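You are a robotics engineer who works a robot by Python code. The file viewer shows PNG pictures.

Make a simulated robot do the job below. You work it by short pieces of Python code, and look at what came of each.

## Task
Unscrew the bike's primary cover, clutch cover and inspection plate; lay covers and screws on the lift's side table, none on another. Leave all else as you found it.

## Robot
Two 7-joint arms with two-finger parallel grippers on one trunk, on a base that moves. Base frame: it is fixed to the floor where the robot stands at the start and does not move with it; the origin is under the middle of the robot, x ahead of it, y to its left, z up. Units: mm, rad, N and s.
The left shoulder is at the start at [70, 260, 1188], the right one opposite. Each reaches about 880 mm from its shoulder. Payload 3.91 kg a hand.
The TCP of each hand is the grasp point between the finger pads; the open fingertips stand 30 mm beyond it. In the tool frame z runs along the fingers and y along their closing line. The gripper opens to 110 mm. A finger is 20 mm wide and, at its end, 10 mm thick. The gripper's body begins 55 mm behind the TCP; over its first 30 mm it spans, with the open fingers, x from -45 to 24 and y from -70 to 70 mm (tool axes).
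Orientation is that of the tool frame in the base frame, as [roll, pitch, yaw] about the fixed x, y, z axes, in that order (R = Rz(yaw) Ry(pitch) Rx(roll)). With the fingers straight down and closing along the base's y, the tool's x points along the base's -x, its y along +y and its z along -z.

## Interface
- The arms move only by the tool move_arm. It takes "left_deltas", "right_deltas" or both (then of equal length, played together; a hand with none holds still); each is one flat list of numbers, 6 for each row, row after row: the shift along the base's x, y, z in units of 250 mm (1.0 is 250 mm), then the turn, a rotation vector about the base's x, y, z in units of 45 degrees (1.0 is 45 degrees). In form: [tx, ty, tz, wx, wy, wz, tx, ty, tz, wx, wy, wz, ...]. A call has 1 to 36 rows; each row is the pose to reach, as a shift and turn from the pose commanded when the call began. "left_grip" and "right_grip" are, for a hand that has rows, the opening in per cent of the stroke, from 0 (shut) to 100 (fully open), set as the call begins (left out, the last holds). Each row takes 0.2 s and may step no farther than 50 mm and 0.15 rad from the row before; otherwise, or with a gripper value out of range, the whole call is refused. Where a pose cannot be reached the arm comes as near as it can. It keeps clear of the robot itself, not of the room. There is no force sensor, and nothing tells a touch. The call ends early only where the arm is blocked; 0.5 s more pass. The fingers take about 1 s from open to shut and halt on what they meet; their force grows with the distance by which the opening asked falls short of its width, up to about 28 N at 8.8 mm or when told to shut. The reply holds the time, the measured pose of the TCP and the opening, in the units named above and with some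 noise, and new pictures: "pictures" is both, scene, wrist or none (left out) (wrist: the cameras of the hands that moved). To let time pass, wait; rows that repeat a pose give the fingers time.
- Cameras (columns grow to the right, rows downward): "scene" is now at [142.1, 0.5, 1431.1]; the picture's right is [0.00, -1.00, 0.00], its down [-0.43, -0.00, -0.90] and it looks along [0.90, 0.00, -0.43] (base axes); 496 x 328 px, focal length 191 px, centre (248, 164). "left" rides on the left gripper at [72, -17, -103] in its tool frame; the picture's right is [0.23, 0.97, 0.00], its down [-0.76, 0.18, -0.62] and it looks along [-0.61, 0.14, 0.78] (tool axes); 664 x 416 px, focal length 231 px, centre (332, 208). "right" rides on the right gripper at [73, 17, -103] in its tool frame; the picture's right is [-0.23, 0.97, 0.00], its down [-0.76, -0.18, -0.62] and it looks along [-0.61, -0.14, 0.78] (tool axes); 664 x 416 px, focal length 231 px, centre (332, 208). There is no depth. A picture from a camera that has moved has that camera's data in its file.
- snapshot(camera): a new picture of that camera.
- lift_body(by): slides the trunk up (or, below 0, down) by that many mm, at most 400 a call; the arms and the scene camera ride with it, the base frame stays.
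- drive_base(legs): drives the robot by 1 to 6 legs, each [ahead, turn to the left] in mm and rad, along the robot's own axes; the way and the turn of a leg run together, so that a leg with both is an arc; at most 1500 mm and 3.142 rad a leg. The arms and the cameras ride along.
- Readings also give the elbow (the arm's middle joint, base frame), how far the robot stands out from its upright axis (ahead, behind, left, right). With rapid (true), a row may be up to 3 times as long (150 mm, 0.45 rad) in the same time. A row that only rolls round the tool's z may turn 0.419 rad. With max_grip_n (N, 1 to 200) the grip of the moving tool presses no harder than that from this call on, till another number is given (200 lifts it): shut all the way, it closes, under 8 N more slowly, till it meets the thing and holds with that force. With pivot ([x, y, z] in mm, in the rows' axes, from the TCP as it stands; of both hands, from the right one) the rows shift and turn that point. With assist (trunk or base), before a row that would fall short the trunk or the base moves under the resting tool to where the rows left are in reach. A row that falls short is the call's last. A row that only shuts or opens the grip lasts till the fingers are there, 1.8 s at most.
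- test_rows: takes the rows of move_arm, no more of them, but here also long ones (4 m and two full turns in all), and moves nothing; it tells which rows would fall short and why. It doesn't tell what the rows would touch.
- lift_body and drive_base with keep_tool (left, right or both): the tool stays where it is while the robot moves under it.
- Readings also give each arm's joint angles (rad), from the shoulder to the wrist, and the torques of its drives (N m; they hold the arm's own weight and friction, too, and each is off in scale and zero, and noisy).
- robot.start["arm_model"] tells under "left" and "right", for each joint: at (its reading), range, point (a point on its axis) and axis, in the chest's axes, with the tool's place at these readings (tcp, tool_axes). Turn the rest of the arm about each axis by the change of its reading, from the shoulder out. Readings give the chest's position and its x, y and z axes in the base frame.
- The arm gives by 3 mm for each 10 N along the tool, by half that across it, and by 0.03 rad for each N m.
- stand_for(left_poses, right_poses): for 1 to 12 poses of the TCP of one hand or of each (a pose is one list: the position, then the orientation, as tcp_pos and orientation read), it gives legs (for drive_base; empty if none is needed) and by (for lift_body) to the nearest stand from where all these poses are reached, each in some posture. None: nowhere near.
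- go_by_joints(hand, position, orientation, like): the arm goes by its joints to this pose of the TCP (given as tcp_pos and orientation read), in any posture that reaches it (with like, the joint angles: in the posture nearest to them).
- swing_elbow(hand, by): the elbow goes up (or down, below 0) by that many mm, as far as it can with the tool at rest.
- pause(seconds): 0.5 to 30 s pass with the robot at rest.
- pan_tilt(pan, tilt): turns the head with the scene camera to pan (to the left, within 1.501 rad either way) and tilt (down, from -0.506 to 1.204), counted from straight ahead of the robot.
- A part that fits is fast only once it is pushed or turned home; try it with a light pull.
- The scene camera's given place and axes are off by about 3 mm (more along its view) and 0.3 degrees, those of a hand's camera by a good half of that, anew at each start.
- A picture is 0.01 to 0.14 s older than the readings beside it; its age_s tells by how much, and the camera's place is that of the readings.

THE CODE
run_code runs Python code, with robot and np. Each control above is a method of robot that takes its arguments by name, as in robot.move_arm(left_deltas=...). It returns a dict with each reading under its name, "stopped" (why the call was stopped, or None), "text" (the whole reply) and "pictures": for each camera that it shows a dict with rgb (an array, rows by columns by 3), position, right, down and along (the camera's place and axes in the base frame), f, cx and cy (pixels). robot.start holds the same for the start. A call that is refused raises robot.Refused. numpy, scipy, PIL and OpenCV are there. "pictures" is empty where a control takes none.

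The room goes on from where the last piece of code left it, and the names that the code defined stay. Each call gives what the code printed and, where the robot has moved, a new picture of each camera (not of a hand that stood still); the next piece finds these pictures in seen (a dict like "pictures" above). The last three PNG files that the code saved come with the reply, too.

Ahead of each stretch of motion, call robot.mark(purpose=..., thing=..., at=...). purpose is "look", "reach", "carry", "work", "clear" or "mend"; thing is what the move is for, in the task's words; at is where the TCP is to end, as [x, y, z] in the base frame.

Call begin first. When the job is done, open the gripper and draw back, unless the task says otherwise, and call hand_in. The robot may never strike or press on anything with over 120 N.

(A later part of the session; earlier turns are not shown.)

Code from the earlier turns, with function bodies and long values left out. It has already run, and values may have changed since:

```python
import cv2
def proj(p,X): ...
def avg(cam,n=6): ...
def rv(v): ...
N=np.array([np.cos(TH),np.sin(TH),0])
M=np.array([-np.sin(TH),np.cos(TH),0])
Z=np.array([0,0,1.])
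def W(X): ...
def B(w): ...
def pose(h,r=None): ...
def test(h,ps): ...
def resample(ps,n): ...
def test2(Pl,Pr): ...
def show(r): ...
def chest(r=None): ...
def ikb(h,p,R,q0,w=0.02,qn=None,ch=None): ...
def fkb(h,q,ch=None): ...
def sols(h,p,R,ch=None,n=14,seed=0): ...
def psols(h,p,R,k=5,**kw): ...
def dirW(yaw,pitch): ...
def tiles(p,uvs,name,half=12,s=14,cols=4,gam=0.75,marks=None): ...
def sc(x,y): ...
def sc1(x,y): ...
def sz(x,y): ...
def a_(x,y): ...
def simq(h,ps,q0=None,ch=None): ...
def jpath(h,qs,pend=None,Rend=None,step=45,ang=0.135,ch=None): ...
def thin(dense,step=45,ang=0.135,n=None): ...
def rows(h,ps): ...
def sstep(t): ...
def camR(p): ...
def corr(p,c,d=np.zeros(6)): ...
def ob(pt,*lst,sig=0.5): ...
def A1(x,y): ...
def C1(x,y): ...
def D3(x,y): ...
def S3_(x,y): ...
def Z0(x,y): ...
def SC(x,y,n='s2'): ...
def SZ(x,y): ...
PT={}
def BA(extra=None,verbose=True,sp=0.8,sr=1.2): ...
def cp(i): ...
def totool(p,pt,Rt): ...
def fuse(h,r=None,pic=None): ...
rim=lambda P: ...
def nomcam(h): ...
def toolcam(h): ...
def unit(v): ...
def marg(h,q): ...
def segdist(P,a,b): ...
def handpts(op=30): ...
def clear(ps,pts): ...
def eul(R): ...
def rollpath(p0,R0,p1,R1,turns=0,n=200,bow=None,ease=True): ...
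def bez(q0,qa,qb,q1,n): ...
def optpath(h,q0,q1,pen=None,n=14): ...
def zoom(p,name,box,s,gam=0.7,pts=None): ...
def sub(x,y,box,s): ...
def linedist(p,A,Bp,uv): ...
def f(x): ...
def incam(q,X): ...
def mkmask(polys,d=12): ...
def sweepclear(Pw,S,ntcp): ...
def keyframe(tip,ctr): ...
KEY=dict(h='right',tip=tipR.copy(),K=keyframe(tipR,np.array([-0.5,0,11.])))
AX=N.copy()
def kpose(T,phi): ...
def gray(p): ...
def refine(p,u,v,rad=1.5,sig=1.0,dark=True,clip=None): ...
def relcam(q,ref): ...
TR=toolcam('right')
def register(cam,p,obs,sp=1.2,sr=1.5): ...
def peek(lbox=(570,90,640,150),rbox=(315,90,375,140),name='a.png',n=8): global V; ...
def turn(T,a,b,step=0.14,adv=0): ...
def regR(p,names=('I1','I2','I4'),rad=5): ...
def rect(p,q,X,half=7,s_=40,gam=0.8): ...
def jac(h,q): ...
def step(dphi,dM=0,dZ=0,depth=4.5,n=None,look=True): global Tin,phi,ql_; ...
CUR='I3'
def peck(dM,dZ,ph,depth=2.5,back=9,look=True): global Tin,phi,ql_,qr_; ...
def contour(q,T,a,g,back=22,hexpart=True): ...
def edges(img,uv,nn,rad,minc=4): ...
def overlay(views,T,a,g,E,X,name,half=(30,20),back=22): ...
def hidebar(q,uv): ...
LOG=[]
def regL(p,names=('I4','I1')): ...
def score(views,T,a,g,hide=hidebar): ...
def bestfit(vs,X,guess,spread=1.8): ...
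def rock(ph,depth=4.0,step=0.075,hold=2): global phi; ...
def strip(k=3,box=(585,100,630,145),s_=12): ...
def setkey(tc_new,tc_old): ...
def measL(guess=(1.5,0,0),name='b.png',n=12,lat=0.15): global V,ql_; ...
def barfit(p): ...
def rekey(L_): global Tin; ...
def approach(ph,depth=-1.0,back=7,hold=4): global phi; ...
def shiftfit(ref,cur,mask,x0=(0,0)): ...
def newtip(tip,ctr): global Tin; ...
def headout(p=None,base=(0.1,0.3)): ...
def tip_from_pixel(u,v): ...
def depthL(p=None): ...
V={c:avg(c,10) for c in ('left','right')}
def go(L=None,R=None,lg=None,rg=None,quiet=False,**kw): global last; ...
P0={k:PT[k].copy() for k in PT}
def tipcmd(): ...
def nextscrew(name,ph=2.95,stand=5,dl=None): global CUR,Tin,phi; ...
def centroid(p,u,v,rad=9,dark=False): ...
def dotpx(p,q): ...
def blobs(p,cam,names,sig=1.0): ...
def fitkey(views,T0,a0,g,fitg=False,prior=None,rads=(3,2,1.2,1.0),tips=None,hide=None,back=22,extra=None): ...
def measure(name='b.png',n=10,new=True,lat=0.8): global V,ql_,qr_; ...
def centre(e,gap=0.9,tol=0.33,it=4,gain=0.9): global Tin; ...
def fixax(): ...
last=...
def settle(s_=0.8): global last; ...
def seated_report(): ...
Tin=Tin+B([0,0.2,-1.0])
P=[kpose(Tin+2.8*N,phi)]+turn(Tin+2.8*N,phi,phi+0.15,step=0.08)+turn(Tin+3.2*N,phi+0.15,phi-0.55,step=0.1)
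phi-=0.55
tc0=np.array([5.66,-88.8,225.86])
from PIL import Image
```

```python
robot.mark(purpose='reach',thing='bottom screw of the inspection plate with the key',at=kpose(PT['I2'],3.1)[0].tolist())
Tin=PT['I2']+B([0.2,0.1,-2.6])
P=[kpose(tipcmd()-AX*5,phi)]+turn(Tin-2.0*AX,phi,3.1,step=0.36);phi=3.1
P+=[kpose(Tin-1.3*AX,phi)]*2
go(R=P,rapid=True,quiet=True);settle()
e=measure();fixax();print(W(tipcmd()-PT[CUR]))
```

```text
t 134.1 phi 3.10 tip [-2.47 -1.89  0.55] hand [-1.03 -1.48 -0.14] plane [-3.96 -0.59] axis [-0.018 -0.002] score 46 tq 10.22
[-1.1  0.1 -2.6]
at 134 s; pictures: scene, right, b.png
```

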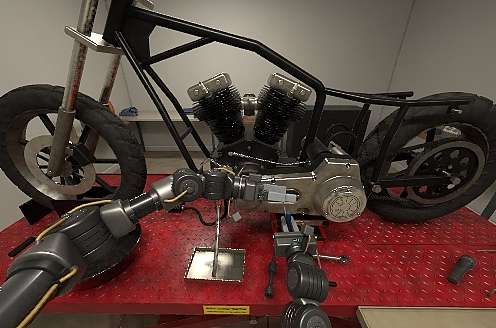

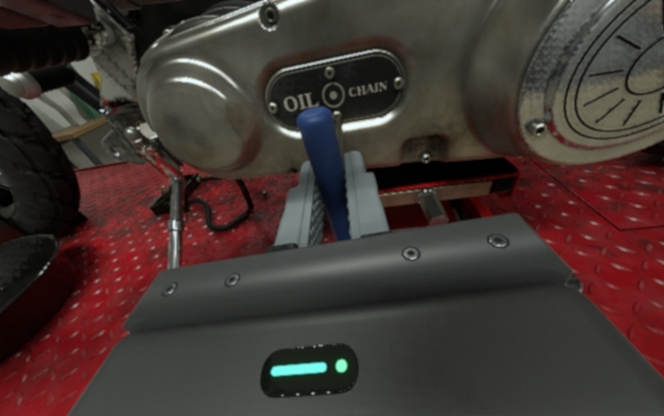

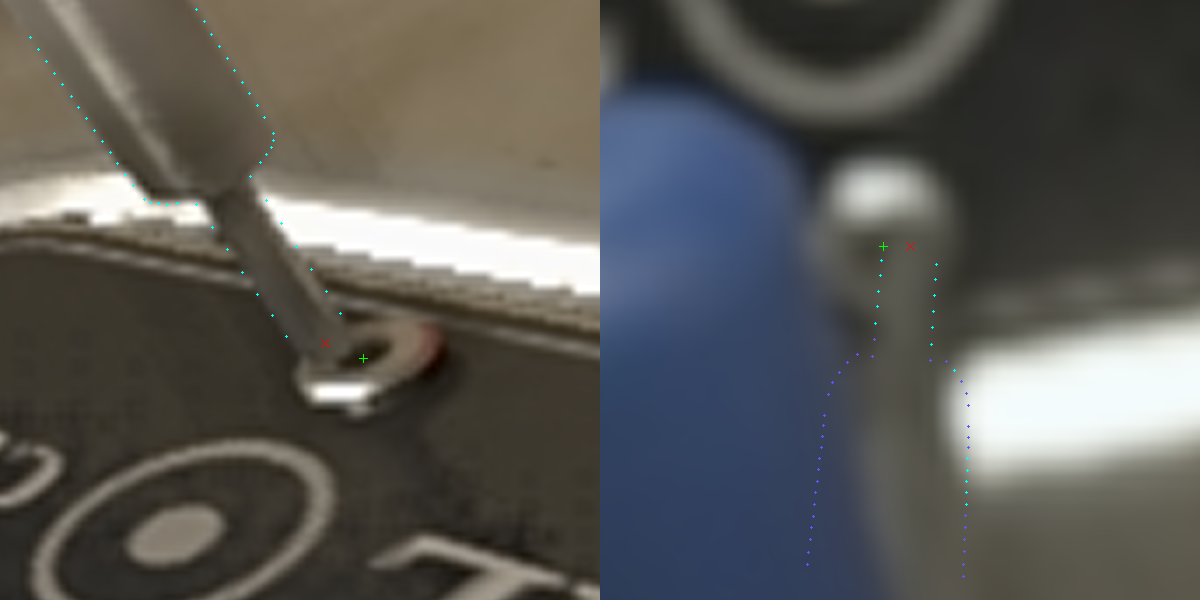

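```python
Tin=tipcmd()+B([1.4,1.7,-0.1])
go(R=[kpose(Tin-0.9*AX,phi)]*2,quiet=True);settle()
e=measure();fixax();print(W(tipcmd()-PT[CUR]))
```

```text
t 135.5 phi 3.10 tip [-1.71  0.15  0.88] hand [-0.47  0.3   0.48] plane [-1.27  0.1 ] axis [-0.013  0.002] score 46 tq 10.04
[-0.6  1.8 -2.7]
at 136 s; pictures: scene, b.png
```

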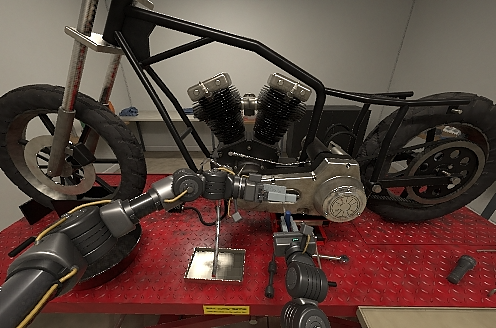

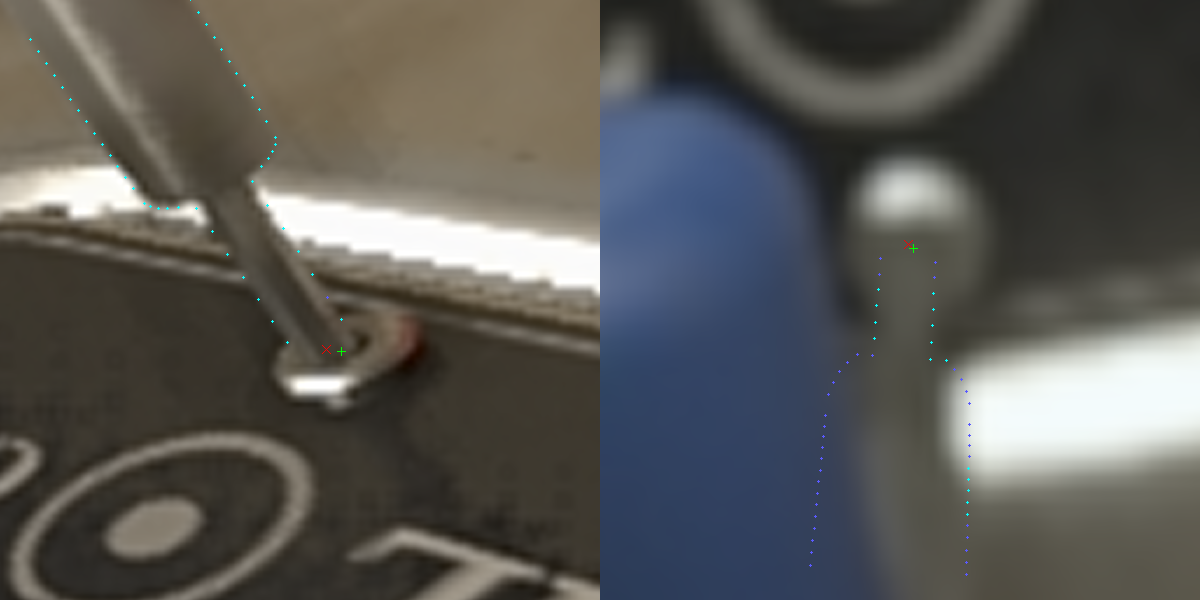

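```python
robot.mark(purpose='work',thing='bottom screw of the inspection plate',at=kpose(PT['I2'],2)[0].tolist())
Tin=tipcmd()+B([0.9,-0.1,-0.55])
P=[kpose(Tin+0.5*AX,phi),kpose(Tin+1.5*AX,phi)]+turn(Tin+1.5*AX,phi,2.0,step=0.11);phi=2.0
go(R=P,quiet=True);settle(0.5)
e=measure();fixax();print(W(tipcmd()-PT[CUR]))
```

```text
t 138.9 phi 2.00 tip [-0.78  0.47  0.55] hand [-0.49  1.09  0.17] plane [-0.17  0.2 ] axis [-0.006  0.016] score 56 tq 11.05
[ 1.8   1.7  -3.25]
at 139 s; pictures: scene, right, b.png
```

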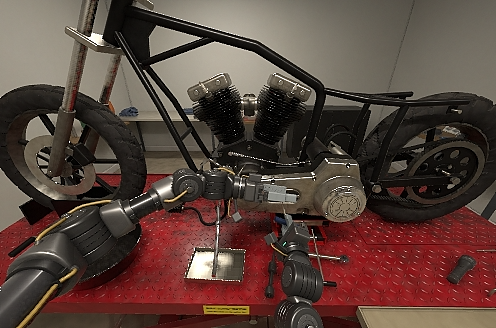

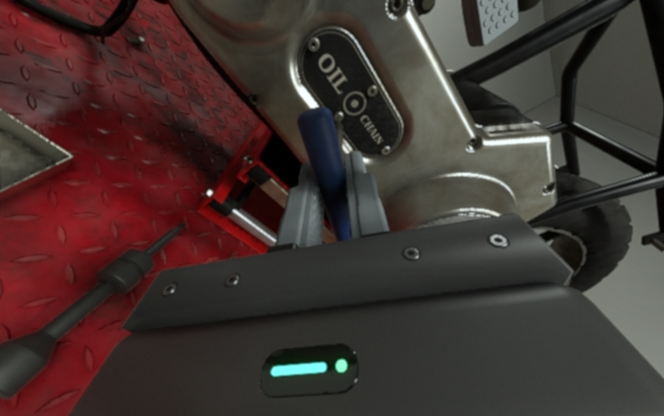

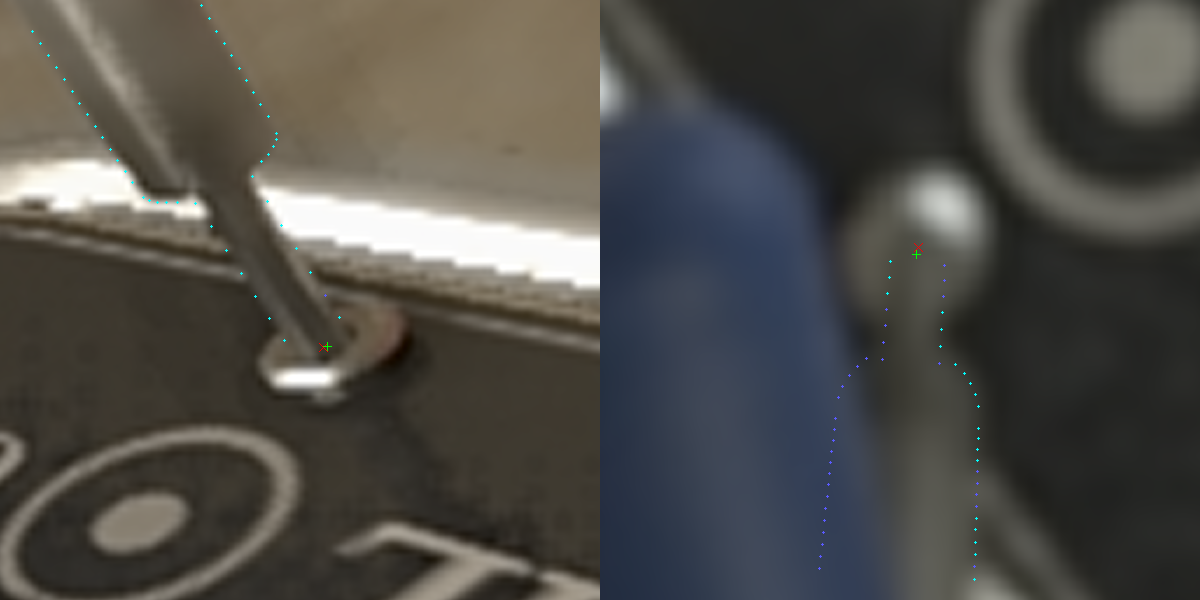

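```python
Tin=Tin+B([0,-0.5,-0.2])
P=turn(Tin+1.5*AX,phi,1.55,step=0.09,adv=2.5);phi=1.55
go(R=P,quiet=True);settle(0.5)
e=measure();fixax();print(W(tipcmd()-PT[CUR]))
```

```text
t 140.8 phi 1.55 tip [0.96 0.39 0.51] hand [0.98 0.68 0.51] plane [1.15 0.94] axis [-0.021 -0.001] score 54 tq 12.66
[ 4.3   1.2  -3.45]
at 141 s; pictures: scene, right, b.png
```

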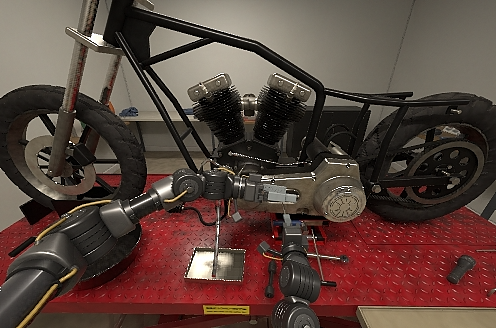

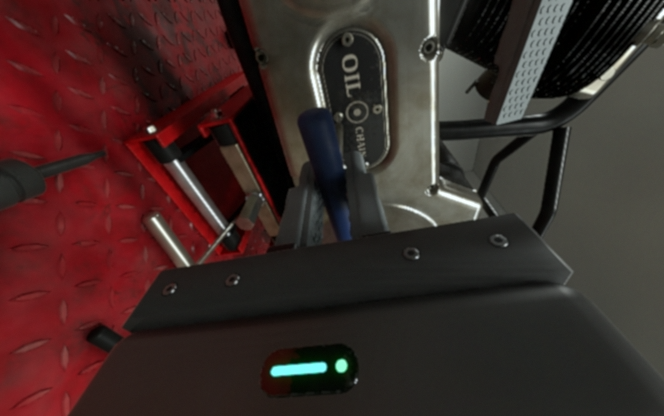

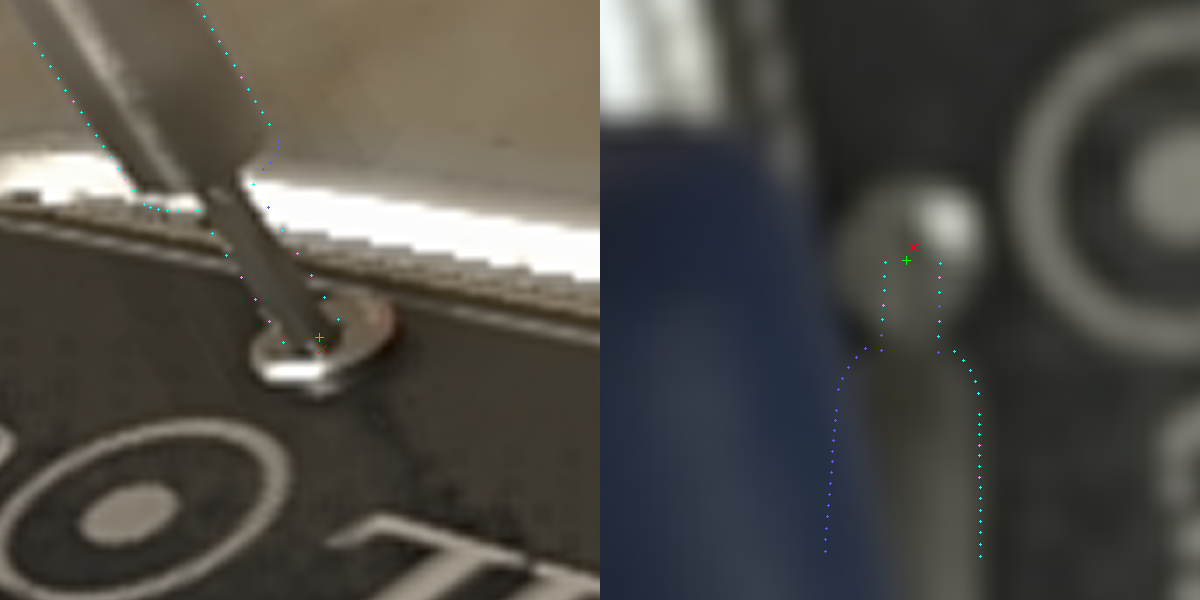

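```python
for i,l in enumerate(LOG):
    k='I3' if np.linalg.norm(l['T']-P0['I3'])<20 else 'I2'
    print(i,k,l['t'],round(l['phi'],2),W(l['T']-P0[k]).round(2),W(l['cmd'][0]+l['cmd'][1]@KEY['tip']-P0[k]).round(1),proj(l['ql'],P0[k]).round(1),W(l['ql']['position']-P0[k]).round(1))
print({k:W(PT[k]).round(2) for k in PT}, W(P0['I3']))
```

```text
0 I3 48.5 2.62 [ 0.94 -0.67 -1.8 ] [ 1.5  5.2 -1.7] [612.9 130. ] [-179.1  145.6   81.4]
1 I3 50.5 2.62 [ 0.9  -0.3  -1.18] [ 1.5  5.2 -1.7] [612.9 130.1] [-179.4  145.8   81.4]
2 I3 51.5 2.62 [ 1.35 -0.44 -1.3 ] [ 1.5  5.2 -1.7] [612.6 129.7] [-179.9  146.7   82.2]
3 I3 52.5 2.62 [ 1.35 -0.38 -1.25] [ 1.5  5.2 -1.7] [612.6 129.7] [-180.   146.8   82.3]
4 I3 55.4 2.62 [-1.15 -0.59  0.66] [-0.7  5.6 -0.4] [612.  129.8] [-179.7  146.8   82.1]
5 I3 55.4 2.62 [ 0.1  -0.49  0.65] [-0.7  5.6 -0.4] [612.  129.8] [-179.7  146.8   82.1]
6 I3 56.6 2.62 [0.07 1.12 0.84] [ 1.3  5.9 -0.7] [613.  129.9] [-180.3  146.8   82.4]
7 I3 57.6 2.62 [ 0.73 -0.4   0.04] [ 3.5  5.9 -0.7] [614.6 130.1] [-181.   146.4   82. ]
8 I3 59.1 2.32 [ 1.22 -1.36  0.04] [ 3.   5.3 -1.7] [613.6 130.4] [-180.6  146.4   81.5]
9 I3 61.8 3.0 [ 2.41  0.22 -0.16] [3.  6.1 0.7] [612.2 130.5] [-179.   145.5   81.2]
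10 I3 65.2 1.43 [ 3.29 -1.25 -0.83] [ 4.2  3.4 -8.7] [613.8 130.5] [-180.   145.9   82.1]
11 I3 71.2 -2.6 [ 0.11  0.32 -0.04] [4.2 2.6 3.8] [613.9 130.5] [-180.2  146.1   82.2]
12 I3 75.9 2.64 [-0.07 -1.72  1.37] [-3.3  6.9 -1.7] [612.7 130.5] [-179.6  146.1   81.9]
13 I3 77.8 2.64 [-0.58 -0.78  0.22] [-5.2  8.6 -2.9] [611.9 130.4] [-179.2  146.2   81.3]
14 I3 80.5 2.46 [0.18 0.12 0.07] [-1.2  8.5 -4.7] [613.8 130.3] [-179.9  146.2   81.6]
15 I3 82.0 2.01 [1.09 1.51 0.65] [-1.   6.4 -7.8] [612.6 130.4] [-179.7  146.4   81.6]
16 I3 83.3 1.57 [ 0.63  0.1  -0.09] [-1.   3.3 -9.6] [612.8 130.2] [-179.6  146.3   81.7]
17 I3 88.8 1.57 [ 0.38 -0.2  -0.16] [ 2.6  2.6 -2. ] [611.9 130.3] [-179.1  146.3   81.4]
18 I3 92.3 -2.6 [-0.87  0.38 -0.1 ] [ 3.4 -0.8 -1.2] [612.5 130.3] [-179.7  146.5   81.6]
Traceback (most recent call last):
  File "code108", line 2, in <module>
    k='I3' if np.linalg.norm(l['T']-P0['I3'])<20 else 'I2'
                             ~^^^^^
KeyError: 'T'
at 141 s; pictures: none, as the robot has not moved
```

```python
LL=[(i,l) for i,l in enumerate(LOG) if 'T' in l]
for i,l in LL[19:]:
    k='I3' if np.linalg.norm(l['T']-P0['I3'])<20 else 'I2'
    print(i,k,l['t'],round(l['phi'],2),W(l['T']-P0[k]).round(2),W(l['cmd'][0]+l['cmd'][1]@KEY['tip']-P0[k]).round(1),proj(l['ql'],P0[k]).round(1),W(l['ql']['position']-P0[k]).round(1))
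def crop(p,c,h=12,s_=12,gam=0.75):
    n=2*h*s_;A=np.array([[1/s_,0,c[0]-h+0.5/s_-0.5],[0,1/s_,c[1]-h+0.5/s_-0.5]])
    t=cv2.warpAffine(np.asarray(p['rgb'],np.float32),A,(n,n),flags=cv2.INTER_LANCZOS4|cv2.WARP_INVERSE_MAP)
    return (255*(np.clip(t,0,255)/255)**gam).astype(np.uint8).copy()
def sheet(ims,name,cols=5):
    h,w=ims[0].shape[:2];ims=list(ims)+[np.zeros_like(ims[0])]*(-len(ims)%cols)
    Image.fromarray(np.vstack([np.hstack(ims[i:i+cols]) for i in range(0,len(ims),cols)])).save(name)
ims=[]
for i,l in [x for x in LL if x[0] in (7,9,10,11,14,16,17,18)]+LL[-7:]:
    k='I3' if np.linalg.norm(l['T']-P0['I3'])<20 else 'I2'
    t=crop(l['V']['left'],proj(l['ql'],P0[k])+[-3,-4]);cv2.putText(t,'%d %s %.2f'%(i,k,l['phi']),(5,280),0,0.6,(255,255,0),1)
    cv2.drawMarker(t,(15*12,16*12),(0,255,0),cv2.MARKER_CROSS,7,1);ims.append(t)
sheet(ims,'a.png')
```

```text
21 I3 98.2 2.64 [-2.83 -1.44  0.36] [-3.1 -0.6  0.3] [612.  130.5] [-178.5  145.7   81.2]
22 I3 99.9 2.64 [ 0.22 -0.45 -0.29] [ 2.4  0.8 -0. ] [613.8 130.5] [-180.5  146.4   81.9]
33 I2 117.0 2.95 [-5.16  0.23  1.28] [-4.2  0.5 -1.5] [612.9 129.3] [-179.1  145.6   82.4]
34 I2 117.0 2.95 [-5.22  0.25  0.57] [-4.2  0.5 -1.5] [611.8 130.3] [-179.1  146.2   81.5]
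35 I2 117.9 2.95 [-2.48 -0.9   0.98] [-0.8  0.4 -1.9] [612.  130.3] [-179.3  146.3   81.6]
36 I2 118.6 2.95 [1.67 1.75 0.07] [-0.4  1.2 -2.7] [611.8 130.2] [-179.   146.2   81.5]
37 I2 119.3 2.95 [ 0.13 -2.17 -0.54] [-4.1 -0.4 -2.8] [612.1 130.3] [-179.4  146.4   81.7]
38 I2 120.2 2.95 [-0.19  0.33  0.83] [-4.3  1.5 -2.3] [611.9 130.3] [-179.1  146.2   81.5]
39 I2 120.8 2.95 [0.86 0.74 0.25] [-4.2  1.2 -3.1] [611.9 130.2] [-179.1  146.2   81.5]
40 I2 120.8 2.95 [-4.81  1.24 -0.01] [-4.2  1.2 -3.1] [611.9 130.2] [-179.1  146.2   81.5]
41 I2 121.5 2.95 [-2.8   0.57 -0.33] [-1.7  0.1 -3. ] [611.6 130.3] [-179.4  146.6   81.7]
42 I2 122.2 2.95 [-3.53 -0.62 -0.79] [-1.7 -0.4 -2.7] [612.  130.3] [-179.4  146.4   81.7]
43 I2 122.7 2.95 [-3.29 -0.44 -0.25] [-1.7 -0.4 -2.7] [611.9 130.2] [-179.2  146.3   81.6]
44 I2 123.2 2.95 [-3.37 -0.22 -0.21] [-1.7 -0.4 -2.7] [611.8 130.2] [-179.2  146.3   81.6]
45 I2 124.2 2.95 [-1.02 -0.07 -0.18] [-1.7 -0.4 -2.7] [611.8 130.3] [-179.4  146.5   81.7]
46 I2 125.2 2.95 [-1.2  -0.41 -0.28] [-1.7 -0.4 -2.7] [611.8 130.3] [-179.4  146.5   81.7]
47 I2 128.7 2.6 [ 0.87 -0.09  0.23] [ 3.7 -0.1 -2.5] [614.1 130.1] [-180.4  146.6   82.1]
48 I2 131.9 2.05 [-0.1  -1.74  0.55] [ 3.4  0.1 -3.5] [613.7 130.2] [-180.5  146.9   82.2]
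49 I2 131.9 2.05 [ 0.18 -1.61  0.73] [ 3.4  0.1 -3.5] [613.7 130.2] [-180.5  146.9   82.2]
50 I2 134.1 3.1 [-2.47 -1.89  0.55] [-1.1  0.1 -2.6] [611.9 130.2] [-178.9  146.    81.4]
51 I2 135.5 3.1 [-1.71  0.15  0.88] [-0.6  1.8 -2.7] [611.8 130.2] [-179.   146.2   81.5]
52 I2 138.9 2.0 [-0.78  0.47  0.55] [ 1.8  1.7 -3.2] [613.7 130.4] [-180.3  146.6   82. ]
53 I2 140.8 1.55 [0.96 0.39 0.51] [ 4.3  1.2 -3.5] [615.6 130.2] [-180.9  145.6   82.4]
at 141 s; pictures: a.png
```

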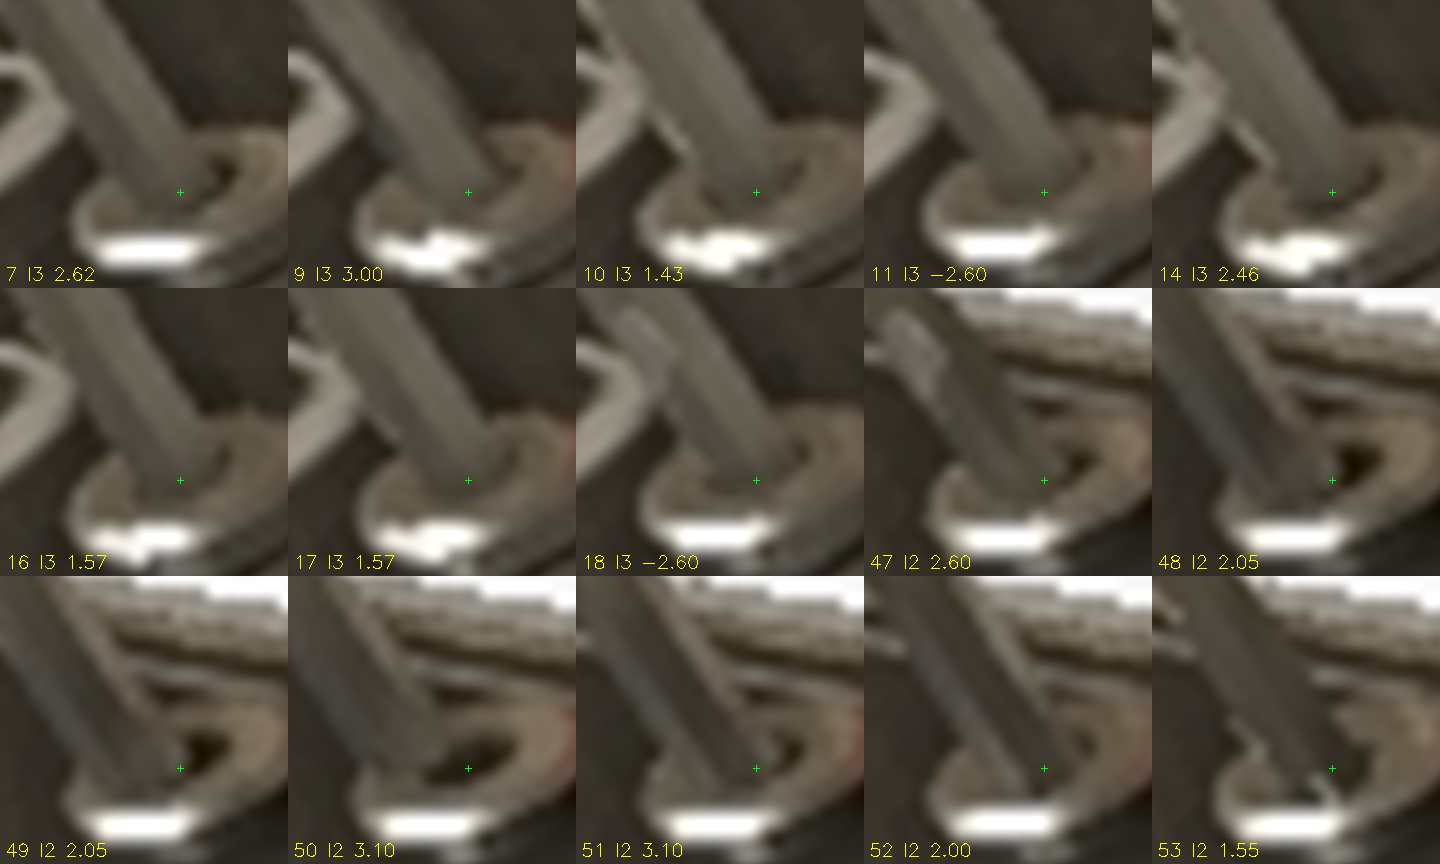

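```python
def wig(offs,depth):
    return [kpose(Tin+B([0,a,b])+depth*AX,phi) for a,b in offs]
P=wig([(0,-0.5),(-0.3,-1.0),(-0.6,-1.5),(-0.6,-2.0),(-0.6,-2.4),(-0.6,-2.4)],2.6)
go(R=P,quiet=True);settle(0.5)
e=measure();fixax();print(W(tipcmd()-PT[CUR]))
def lastcrops(n=5,name='a.png'):
    ims=[]
    for l in [LOG[17]]+LOG[-(n-1):]:
        k=min(P0,key=lambda k:np.linalg.norm(l['T']-P0[k]))
        t=crop(l['V']['left'],proj(l['ql'],P0[k])+[-8,-12],h=20,s_=7);cv2.putText(t,'%s %.2f'%(k,l['phi']),(5,270),0,0.6,(255,255,0),1)
        cv2.drawMarker(t,(28*7,32*7),(0,255,0),cv2.MARKER_CROSS,7,1);ims.append(t)
    sheet(ims,name,n)
lastcrops()
```

```text
t 142.6 phi 1.55 tip [1.94 0.68 0.48] hand [ 0.69  0.71 -1.38] plane [2.22 1.35] axis [-0.007  0.021] score 50 tq 11.7
[ 2.9   0.6  -5.85]
at 143 s; pictures: scene, b.png, a.png
```

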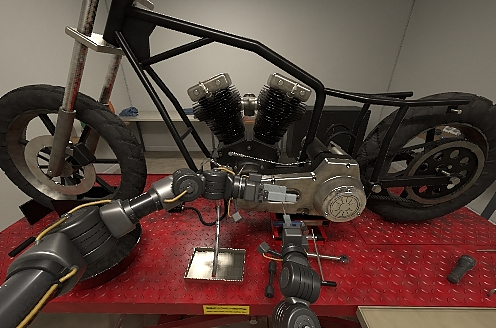

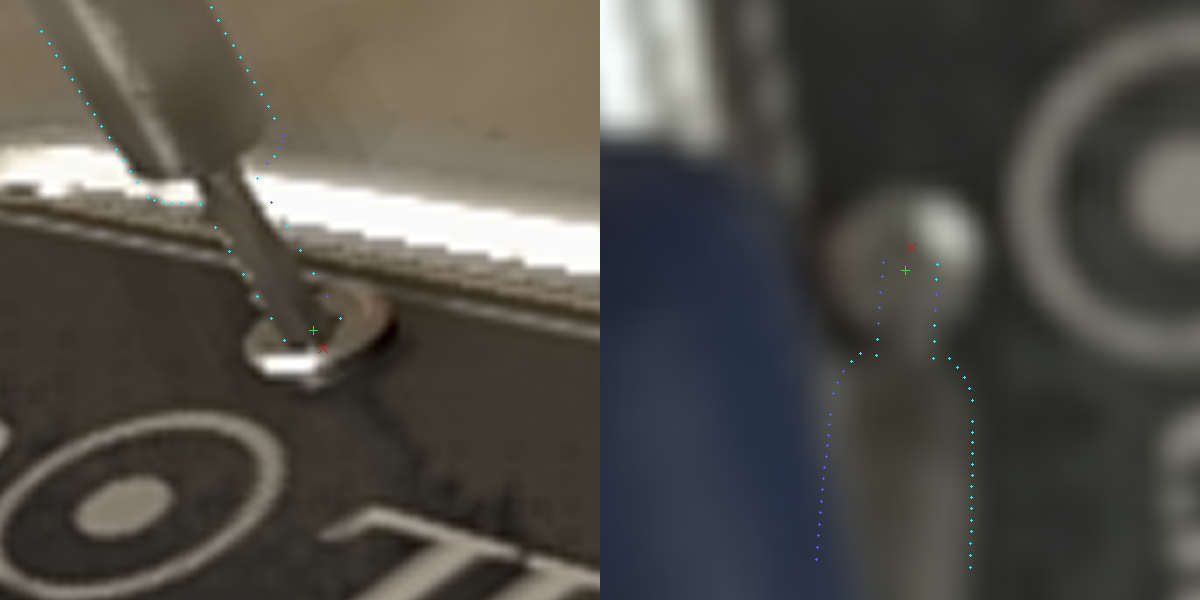

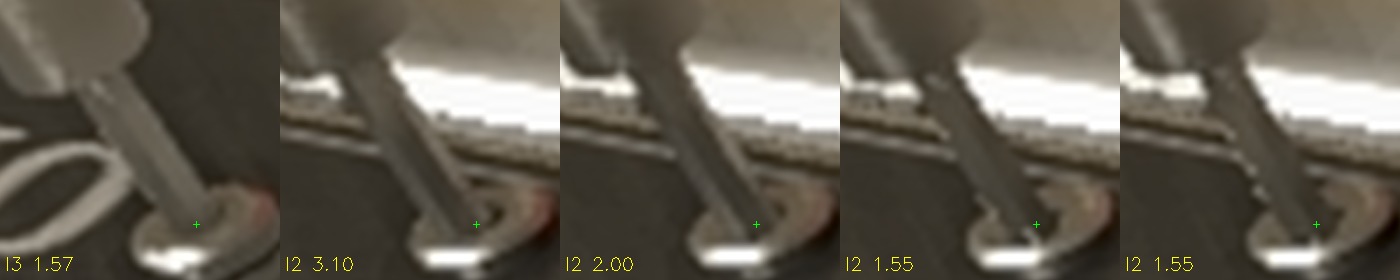

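```python
Tin=Tin+B([0,-0.8,-1.4])
P=turn(Tin+3.2*AX,phi,0.45,step=0.12,adv=1.0);phi=0.45
go(R=P,quiet=True);settle(0.5)
e=measure();fixax();print(W(tipcmd()-PT[CUR]));lastcrops()
```

```text
t 145.5 phi 0.45 tip [ 0.19  1.07 -0.15] hand [ 0.3   1.67 -1.33] plane [ 1.23 -0.06] axis [-0.004  0.006] score 44 tq 12.18
[ 4.5   0.4  -4.85]
at 146 s; pictures: scene, right, b.png, a.png
```

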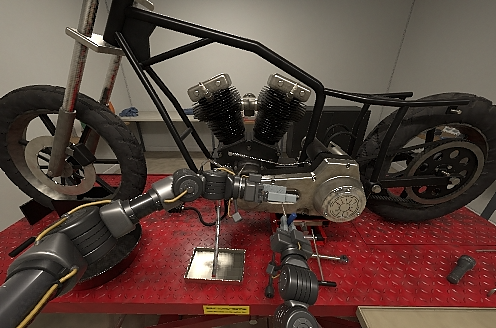

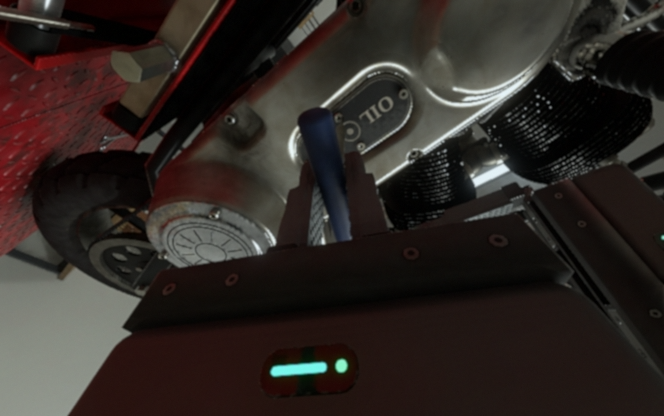

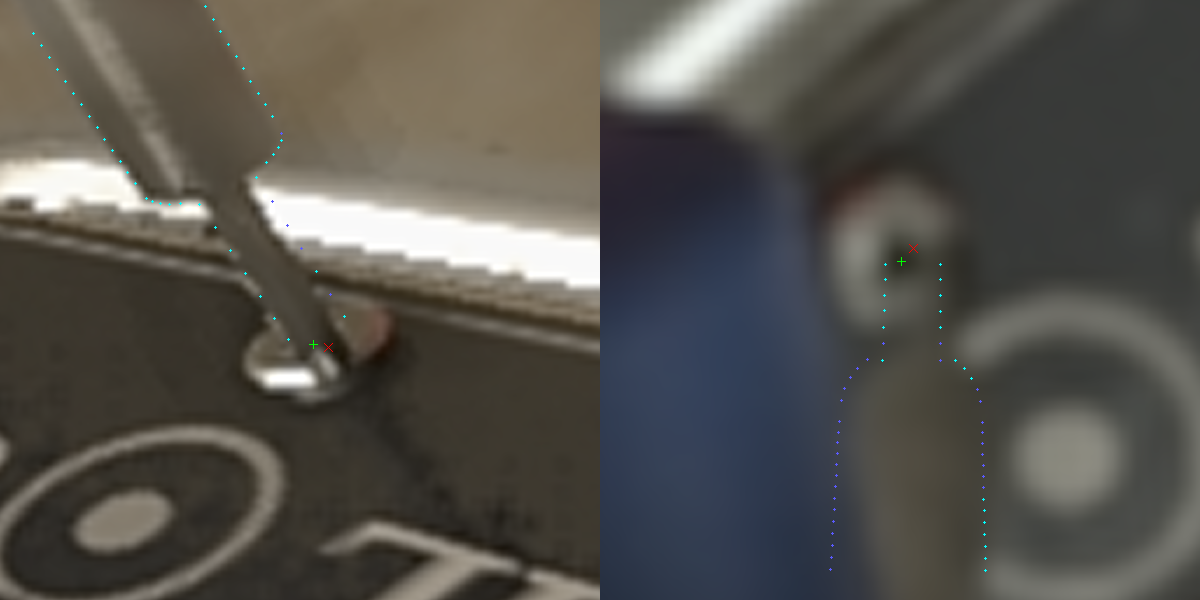

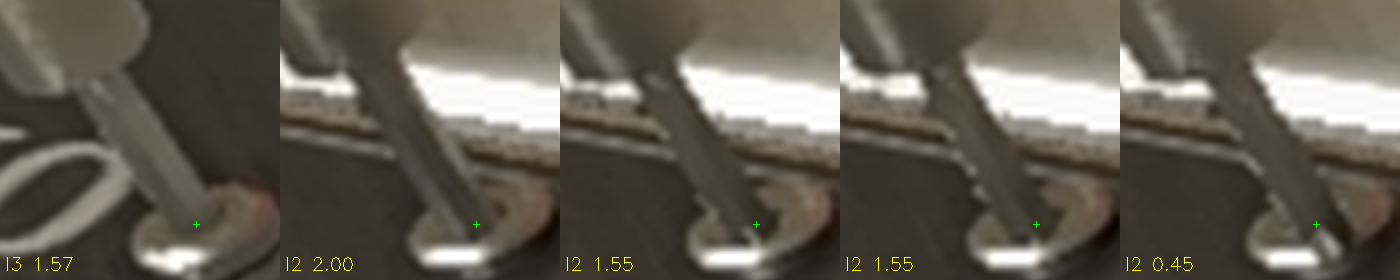

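```python
U_=B([0,0.874,0.485]);C_=B([0,-0.485,0.874]);C0=-0.17
def kp(T,ph,tilt=0.0):
    a=unit(AX+np.tan(tilt)*U_)     # handle leans toward -U_
    x=unit(-Z+a*(a@Z));Kw=np.stack([x,np.cross(a,x),a],1)@rv(Z*ph);R=Kw@KEY['K'].T
    return T-R@KEY['tip'],R
def uc(v): return np.array([v@N,v@U_,v@C_-C0]).round(2)
print(TR['position']+camR(TR)@KEY['tc'],KEY['tip'])
for l in LOG[-8:]: print(round(l['phi'],2),(TR['position']+camR(TR)@incam(l['qr'],l['T'])).round(2),uc(l['T']-PT[CUR]),uc(l['Th']-PT[CUR]))
robot.mark(purpose='mend',thing='seat the key in the bottom screw of the inspection plate',at=kp(PT['I2'],3.0,0.12)[0].tolist())
T0=tipcmd();Tin=PT['I2']+B([0.2,1.5,-3.2])+1.3*U_
P=[kp(T0-5*AX,phi),kp(T0-9*AX,phi)]
n=7
for i in range(1,n+1): P.append(kp((T0-9*AX)*(1-i/n)+(Tin-3*AX)*i/n,phi+(3.0-phi)*i/n,0.12*i/n))
P+=[kp(Tin-1.8*AX,3.0,0.12)]*2;phi=3.0;tilt=0.12
print(robot.test_rows(right_deltas=rows('right',P))['text'][:300])
go(R=P,rapid=True,quiet=True);settle()
e=measure();fixax();print(uc(LOG[-1]['T']-PT[CUR]),uc(LOG[-1]['Th']-PT[CUR]));lastcrops()
```

```text
[  1.33326358   5.6347903  129.39877229] [  2.25733145   4.86588521 131.17790854]
2.05 [  1.29   4.88 128.64] [-0.1  -1.26  1.5 ] [ 0.69 -0.34 -0.02]
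2.05 [  1.5    4.99 128.9 ] [ 0.18 -1.05  1.59] [ 0.69 -0.71  0.58]
3.1 [  2.36   4.79 127.75] [-2.47 -1.38  1.56] [-1.03 -1.36  0.77]
3.1 [  2.37   4.71 128.15] [-1.71  0.55  0.87] [-0.47  0.49  0.45]
2.0 [  1.76   5.26 129.11] [-0.78  0.68  0.43] [-0.49  1.03 -0.21]
1.55 [  1.72   4.9  129.4 ] [0.96 0.58 0.43] [0.98 0.84 0.29]
1.55 [  1.86   6.8  130.6 ] [1.94 0.82 0.26] [ 0.69 -0.05 -1.38]
0.45 [  0.54   5.62 129.32] [ 0.19  0.86 -0.48] [ 0.3   0.81 -1.8 ]
every row is in reach
t 148.7 phi 3.00 tip [-2.93 -2.4  -1.45] hand [-1.91  0.16 -0.9 ] plane [-4.86 -2.83] axis [0.082 0.051] score 36 tq 10.27
[-2.93 -2.8   0.06] [-1.91 -0.3  -0.69]
at 149 s; pictures: scene, right, b.png, a.png
```

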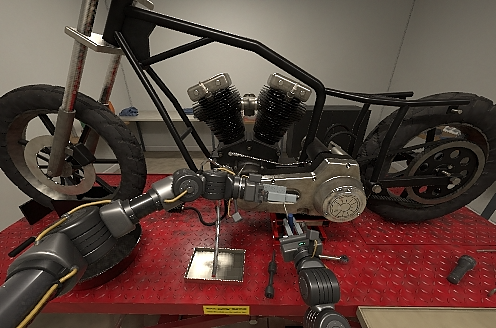

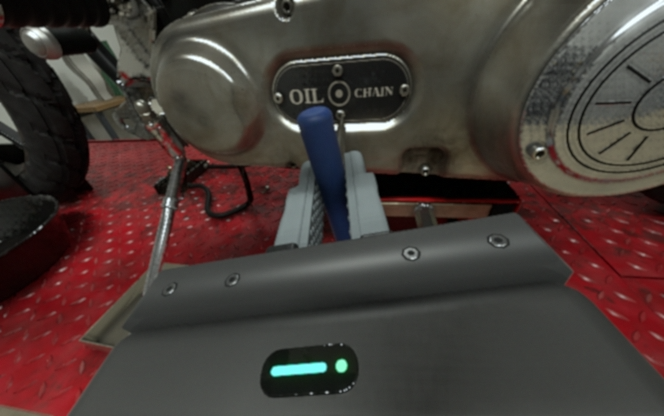

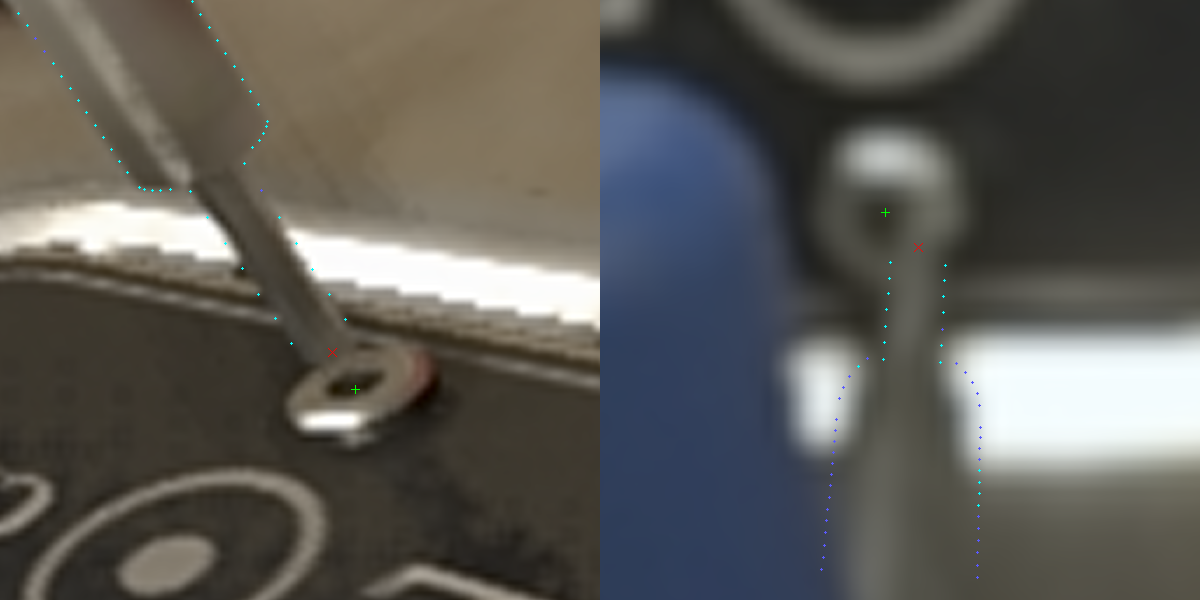

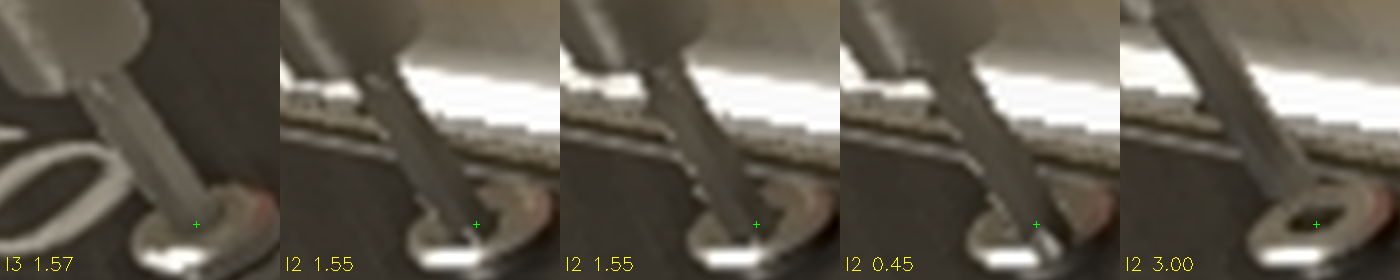

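```python
pL=avg('left',24);qL,_=blobs(pL,'left',['I1','I4'])
a_=rect(pL,qL,PT['I2'],half=6,s_=50,gam=0.7)
b_=crop(pL,proj(qL,PT['I2'])+[-2,-3],h=10,s_=30,gam=0.7)
Image.fromarray(np.hstack([a_,b_])).save('a.png')
g_=np.asarray(pL['rgb']).mean(2);u,v=proj(qL,PT['I2']);print(u,v);print(g_[124:136,605:619].round().astype(int))
```

```text
612.6993577209465 130.53985909122915
[[ 40  45  49  48  49  50  52  47  31  30  40  55  68  74]
 [ 39  43  48  48  47  51  56  56  64  64  62  65  70  75]
 [ 30  41  44  49  49  59  66  63  65  64  65  74  75  74]
 [ 19  25  40  54  63  65  61  61  68  63  64  66  75  76]
 [ 25  50  68  58  68  54  38  40  36  30  30  38  70  77]
 [ 51  70  73  67  38  24  21  25  22  15  23  46  75  76]
 [ 74  79  76  48  14  10  18  15  18  23  53  77  77  74]
 [ 77  75  76  57  29  27  27  35  55  62  76  78  75  69]
 [ 73  69  71  76  72  73  76  84  85  81  77  74  67  65]
 [ 85  93 100 110 113 111 112 113 104  94  82  76  57  46]
 [151 200 218 237 244 244 244 235 169 118  78  57  28  19]
 [174 234 242 244 245 245 244 223 140  63  32  27  19  18]]
at 149 s; pictures: a.png
```

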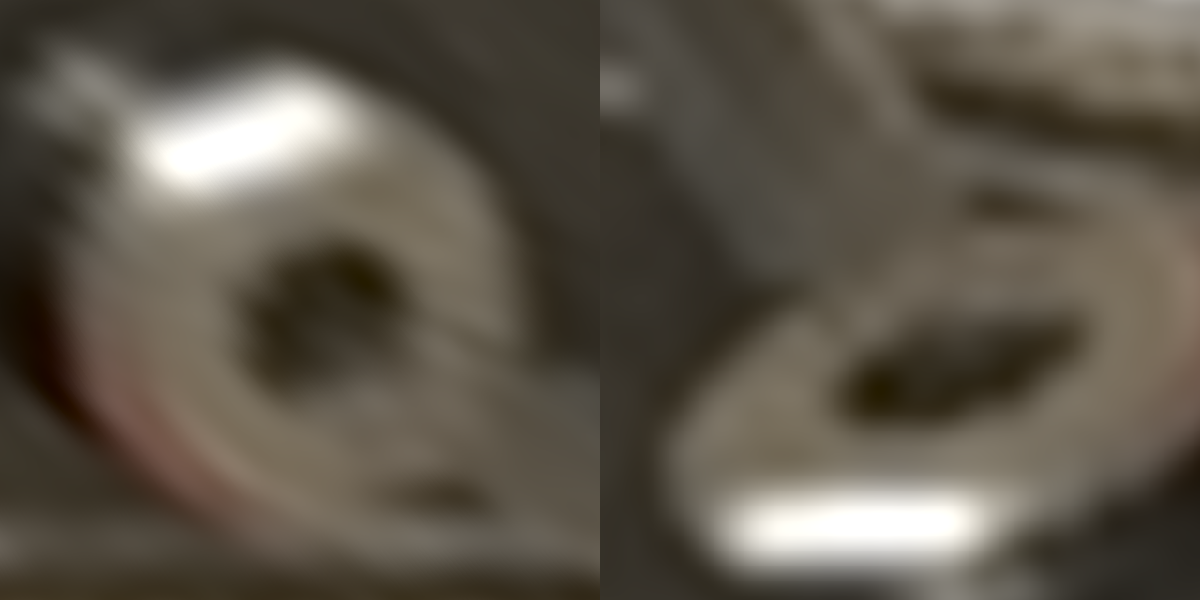

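```python
T0=tipcmd()-0.06*C_
def drag(T0,pts,ph,tl):
    return [kp(T0+n_*AX+u_*U_,ph,tl) for n_,u_ in pts]
P=drag(T0,[(0.3,2.2),(0.8,4.0),(2.0,4.2),(3.4,4.2),(4.0,4.2),(4.0,3.5),(4.0,2.8),(4.0,2.1),(4.0,1.4),(4.0,0.7),(4.0,0.0)],phi,tilt)
go(R=P,quiet=True);settle(0.5)
e=measure();fixax();print(uc(LOG[-1]['T']-PT[CUR]),uc(LOG[-1]['Th']-PT[CUR]));lastcrops()
```

```text
t 151.6 phi 3.00 tip [ 1.31  0.2  -0.03] hand [ 2.2   0.22 -0.54] plane [1.26 0.57] axis [0.107 0.066] score 45 tq 9.64
[1.31 0.16 0.05] [ 2.2  -0.07 -0.41]
at 152 s; pictures: scene, right, b.png, a.png
```

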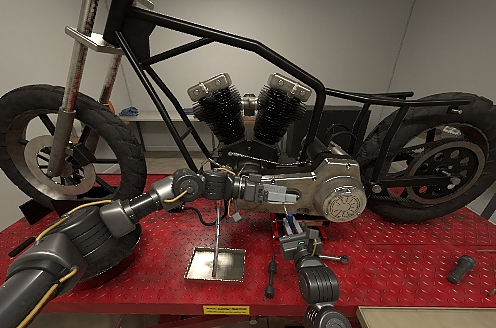

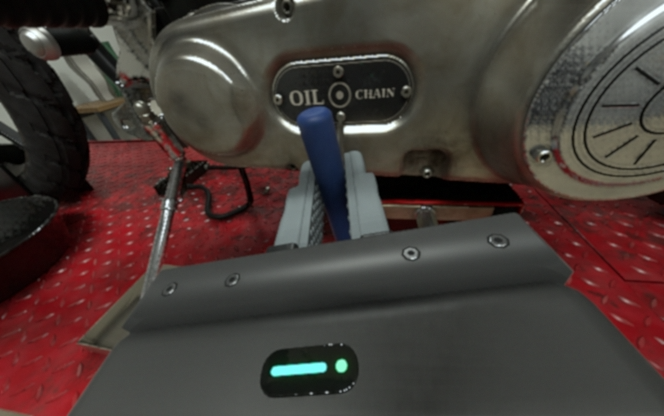

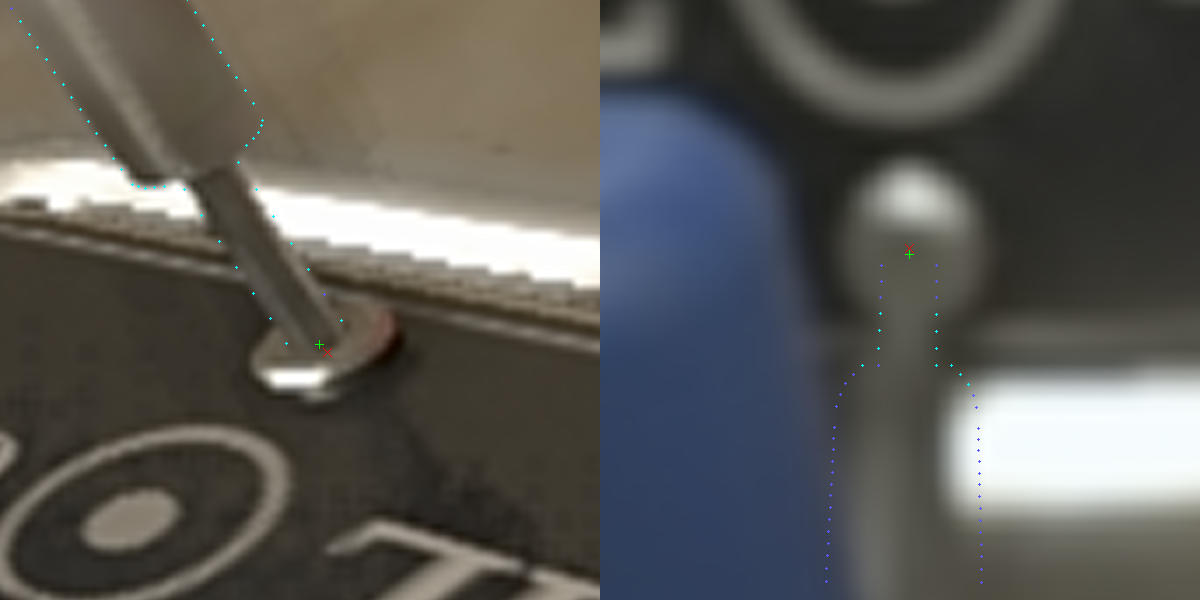

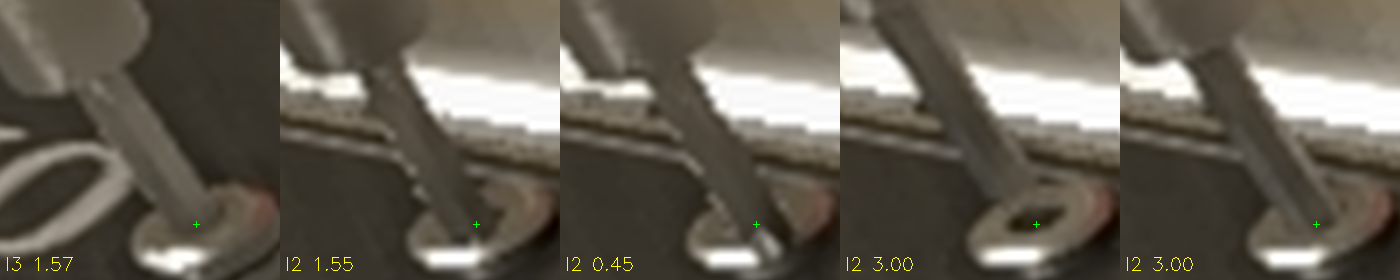

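```python
robot.mark(purpose='work',thing='bottom screw of the inspection plate',at=kp(PT['I2'],2.0)[0].tolist())
T0=tipcmd();T1=T0+1.0*U_+3.5*AX
P=[kp(T0+(T1-T0)*t,phi,tilt*(1-t)) for t in (0.25,0.5,0.75,1)]
P+=[kp(T1+(0.9*M)*t,3.0-1.1*t) for t in np.linspace(0,1,8)[1:]];phi=1.9;tilt=0
go(R=P,quiet=True);settle(0.5)
e=measure();fixax();print(uc(LOG[-1]['T']-PT[CUR]),uc(LOG[-1]['Th']-PT[CUR]),W(tipcmd()-PT[CUR]),last['right_joint torques']);lastcrops()
```

```text
t 154.7 phi 1.90 tip [ 5.8  -0.36 -0.21] hand [3.56 1.41 0.4 ] plane [4.2  2.36] axis [-0.002  0.023] score 38 tq 12.64
[ 5.8  -0.42  0.16] [ 3.56  1.42 -0.17] [ 5.9      4.4393  -2.13694] [12.64, -6.07, -0.25, 5.45, -1.9, 0.99, 0.26]
at 155 s; pictures: scene, right, b.png, a.png
```

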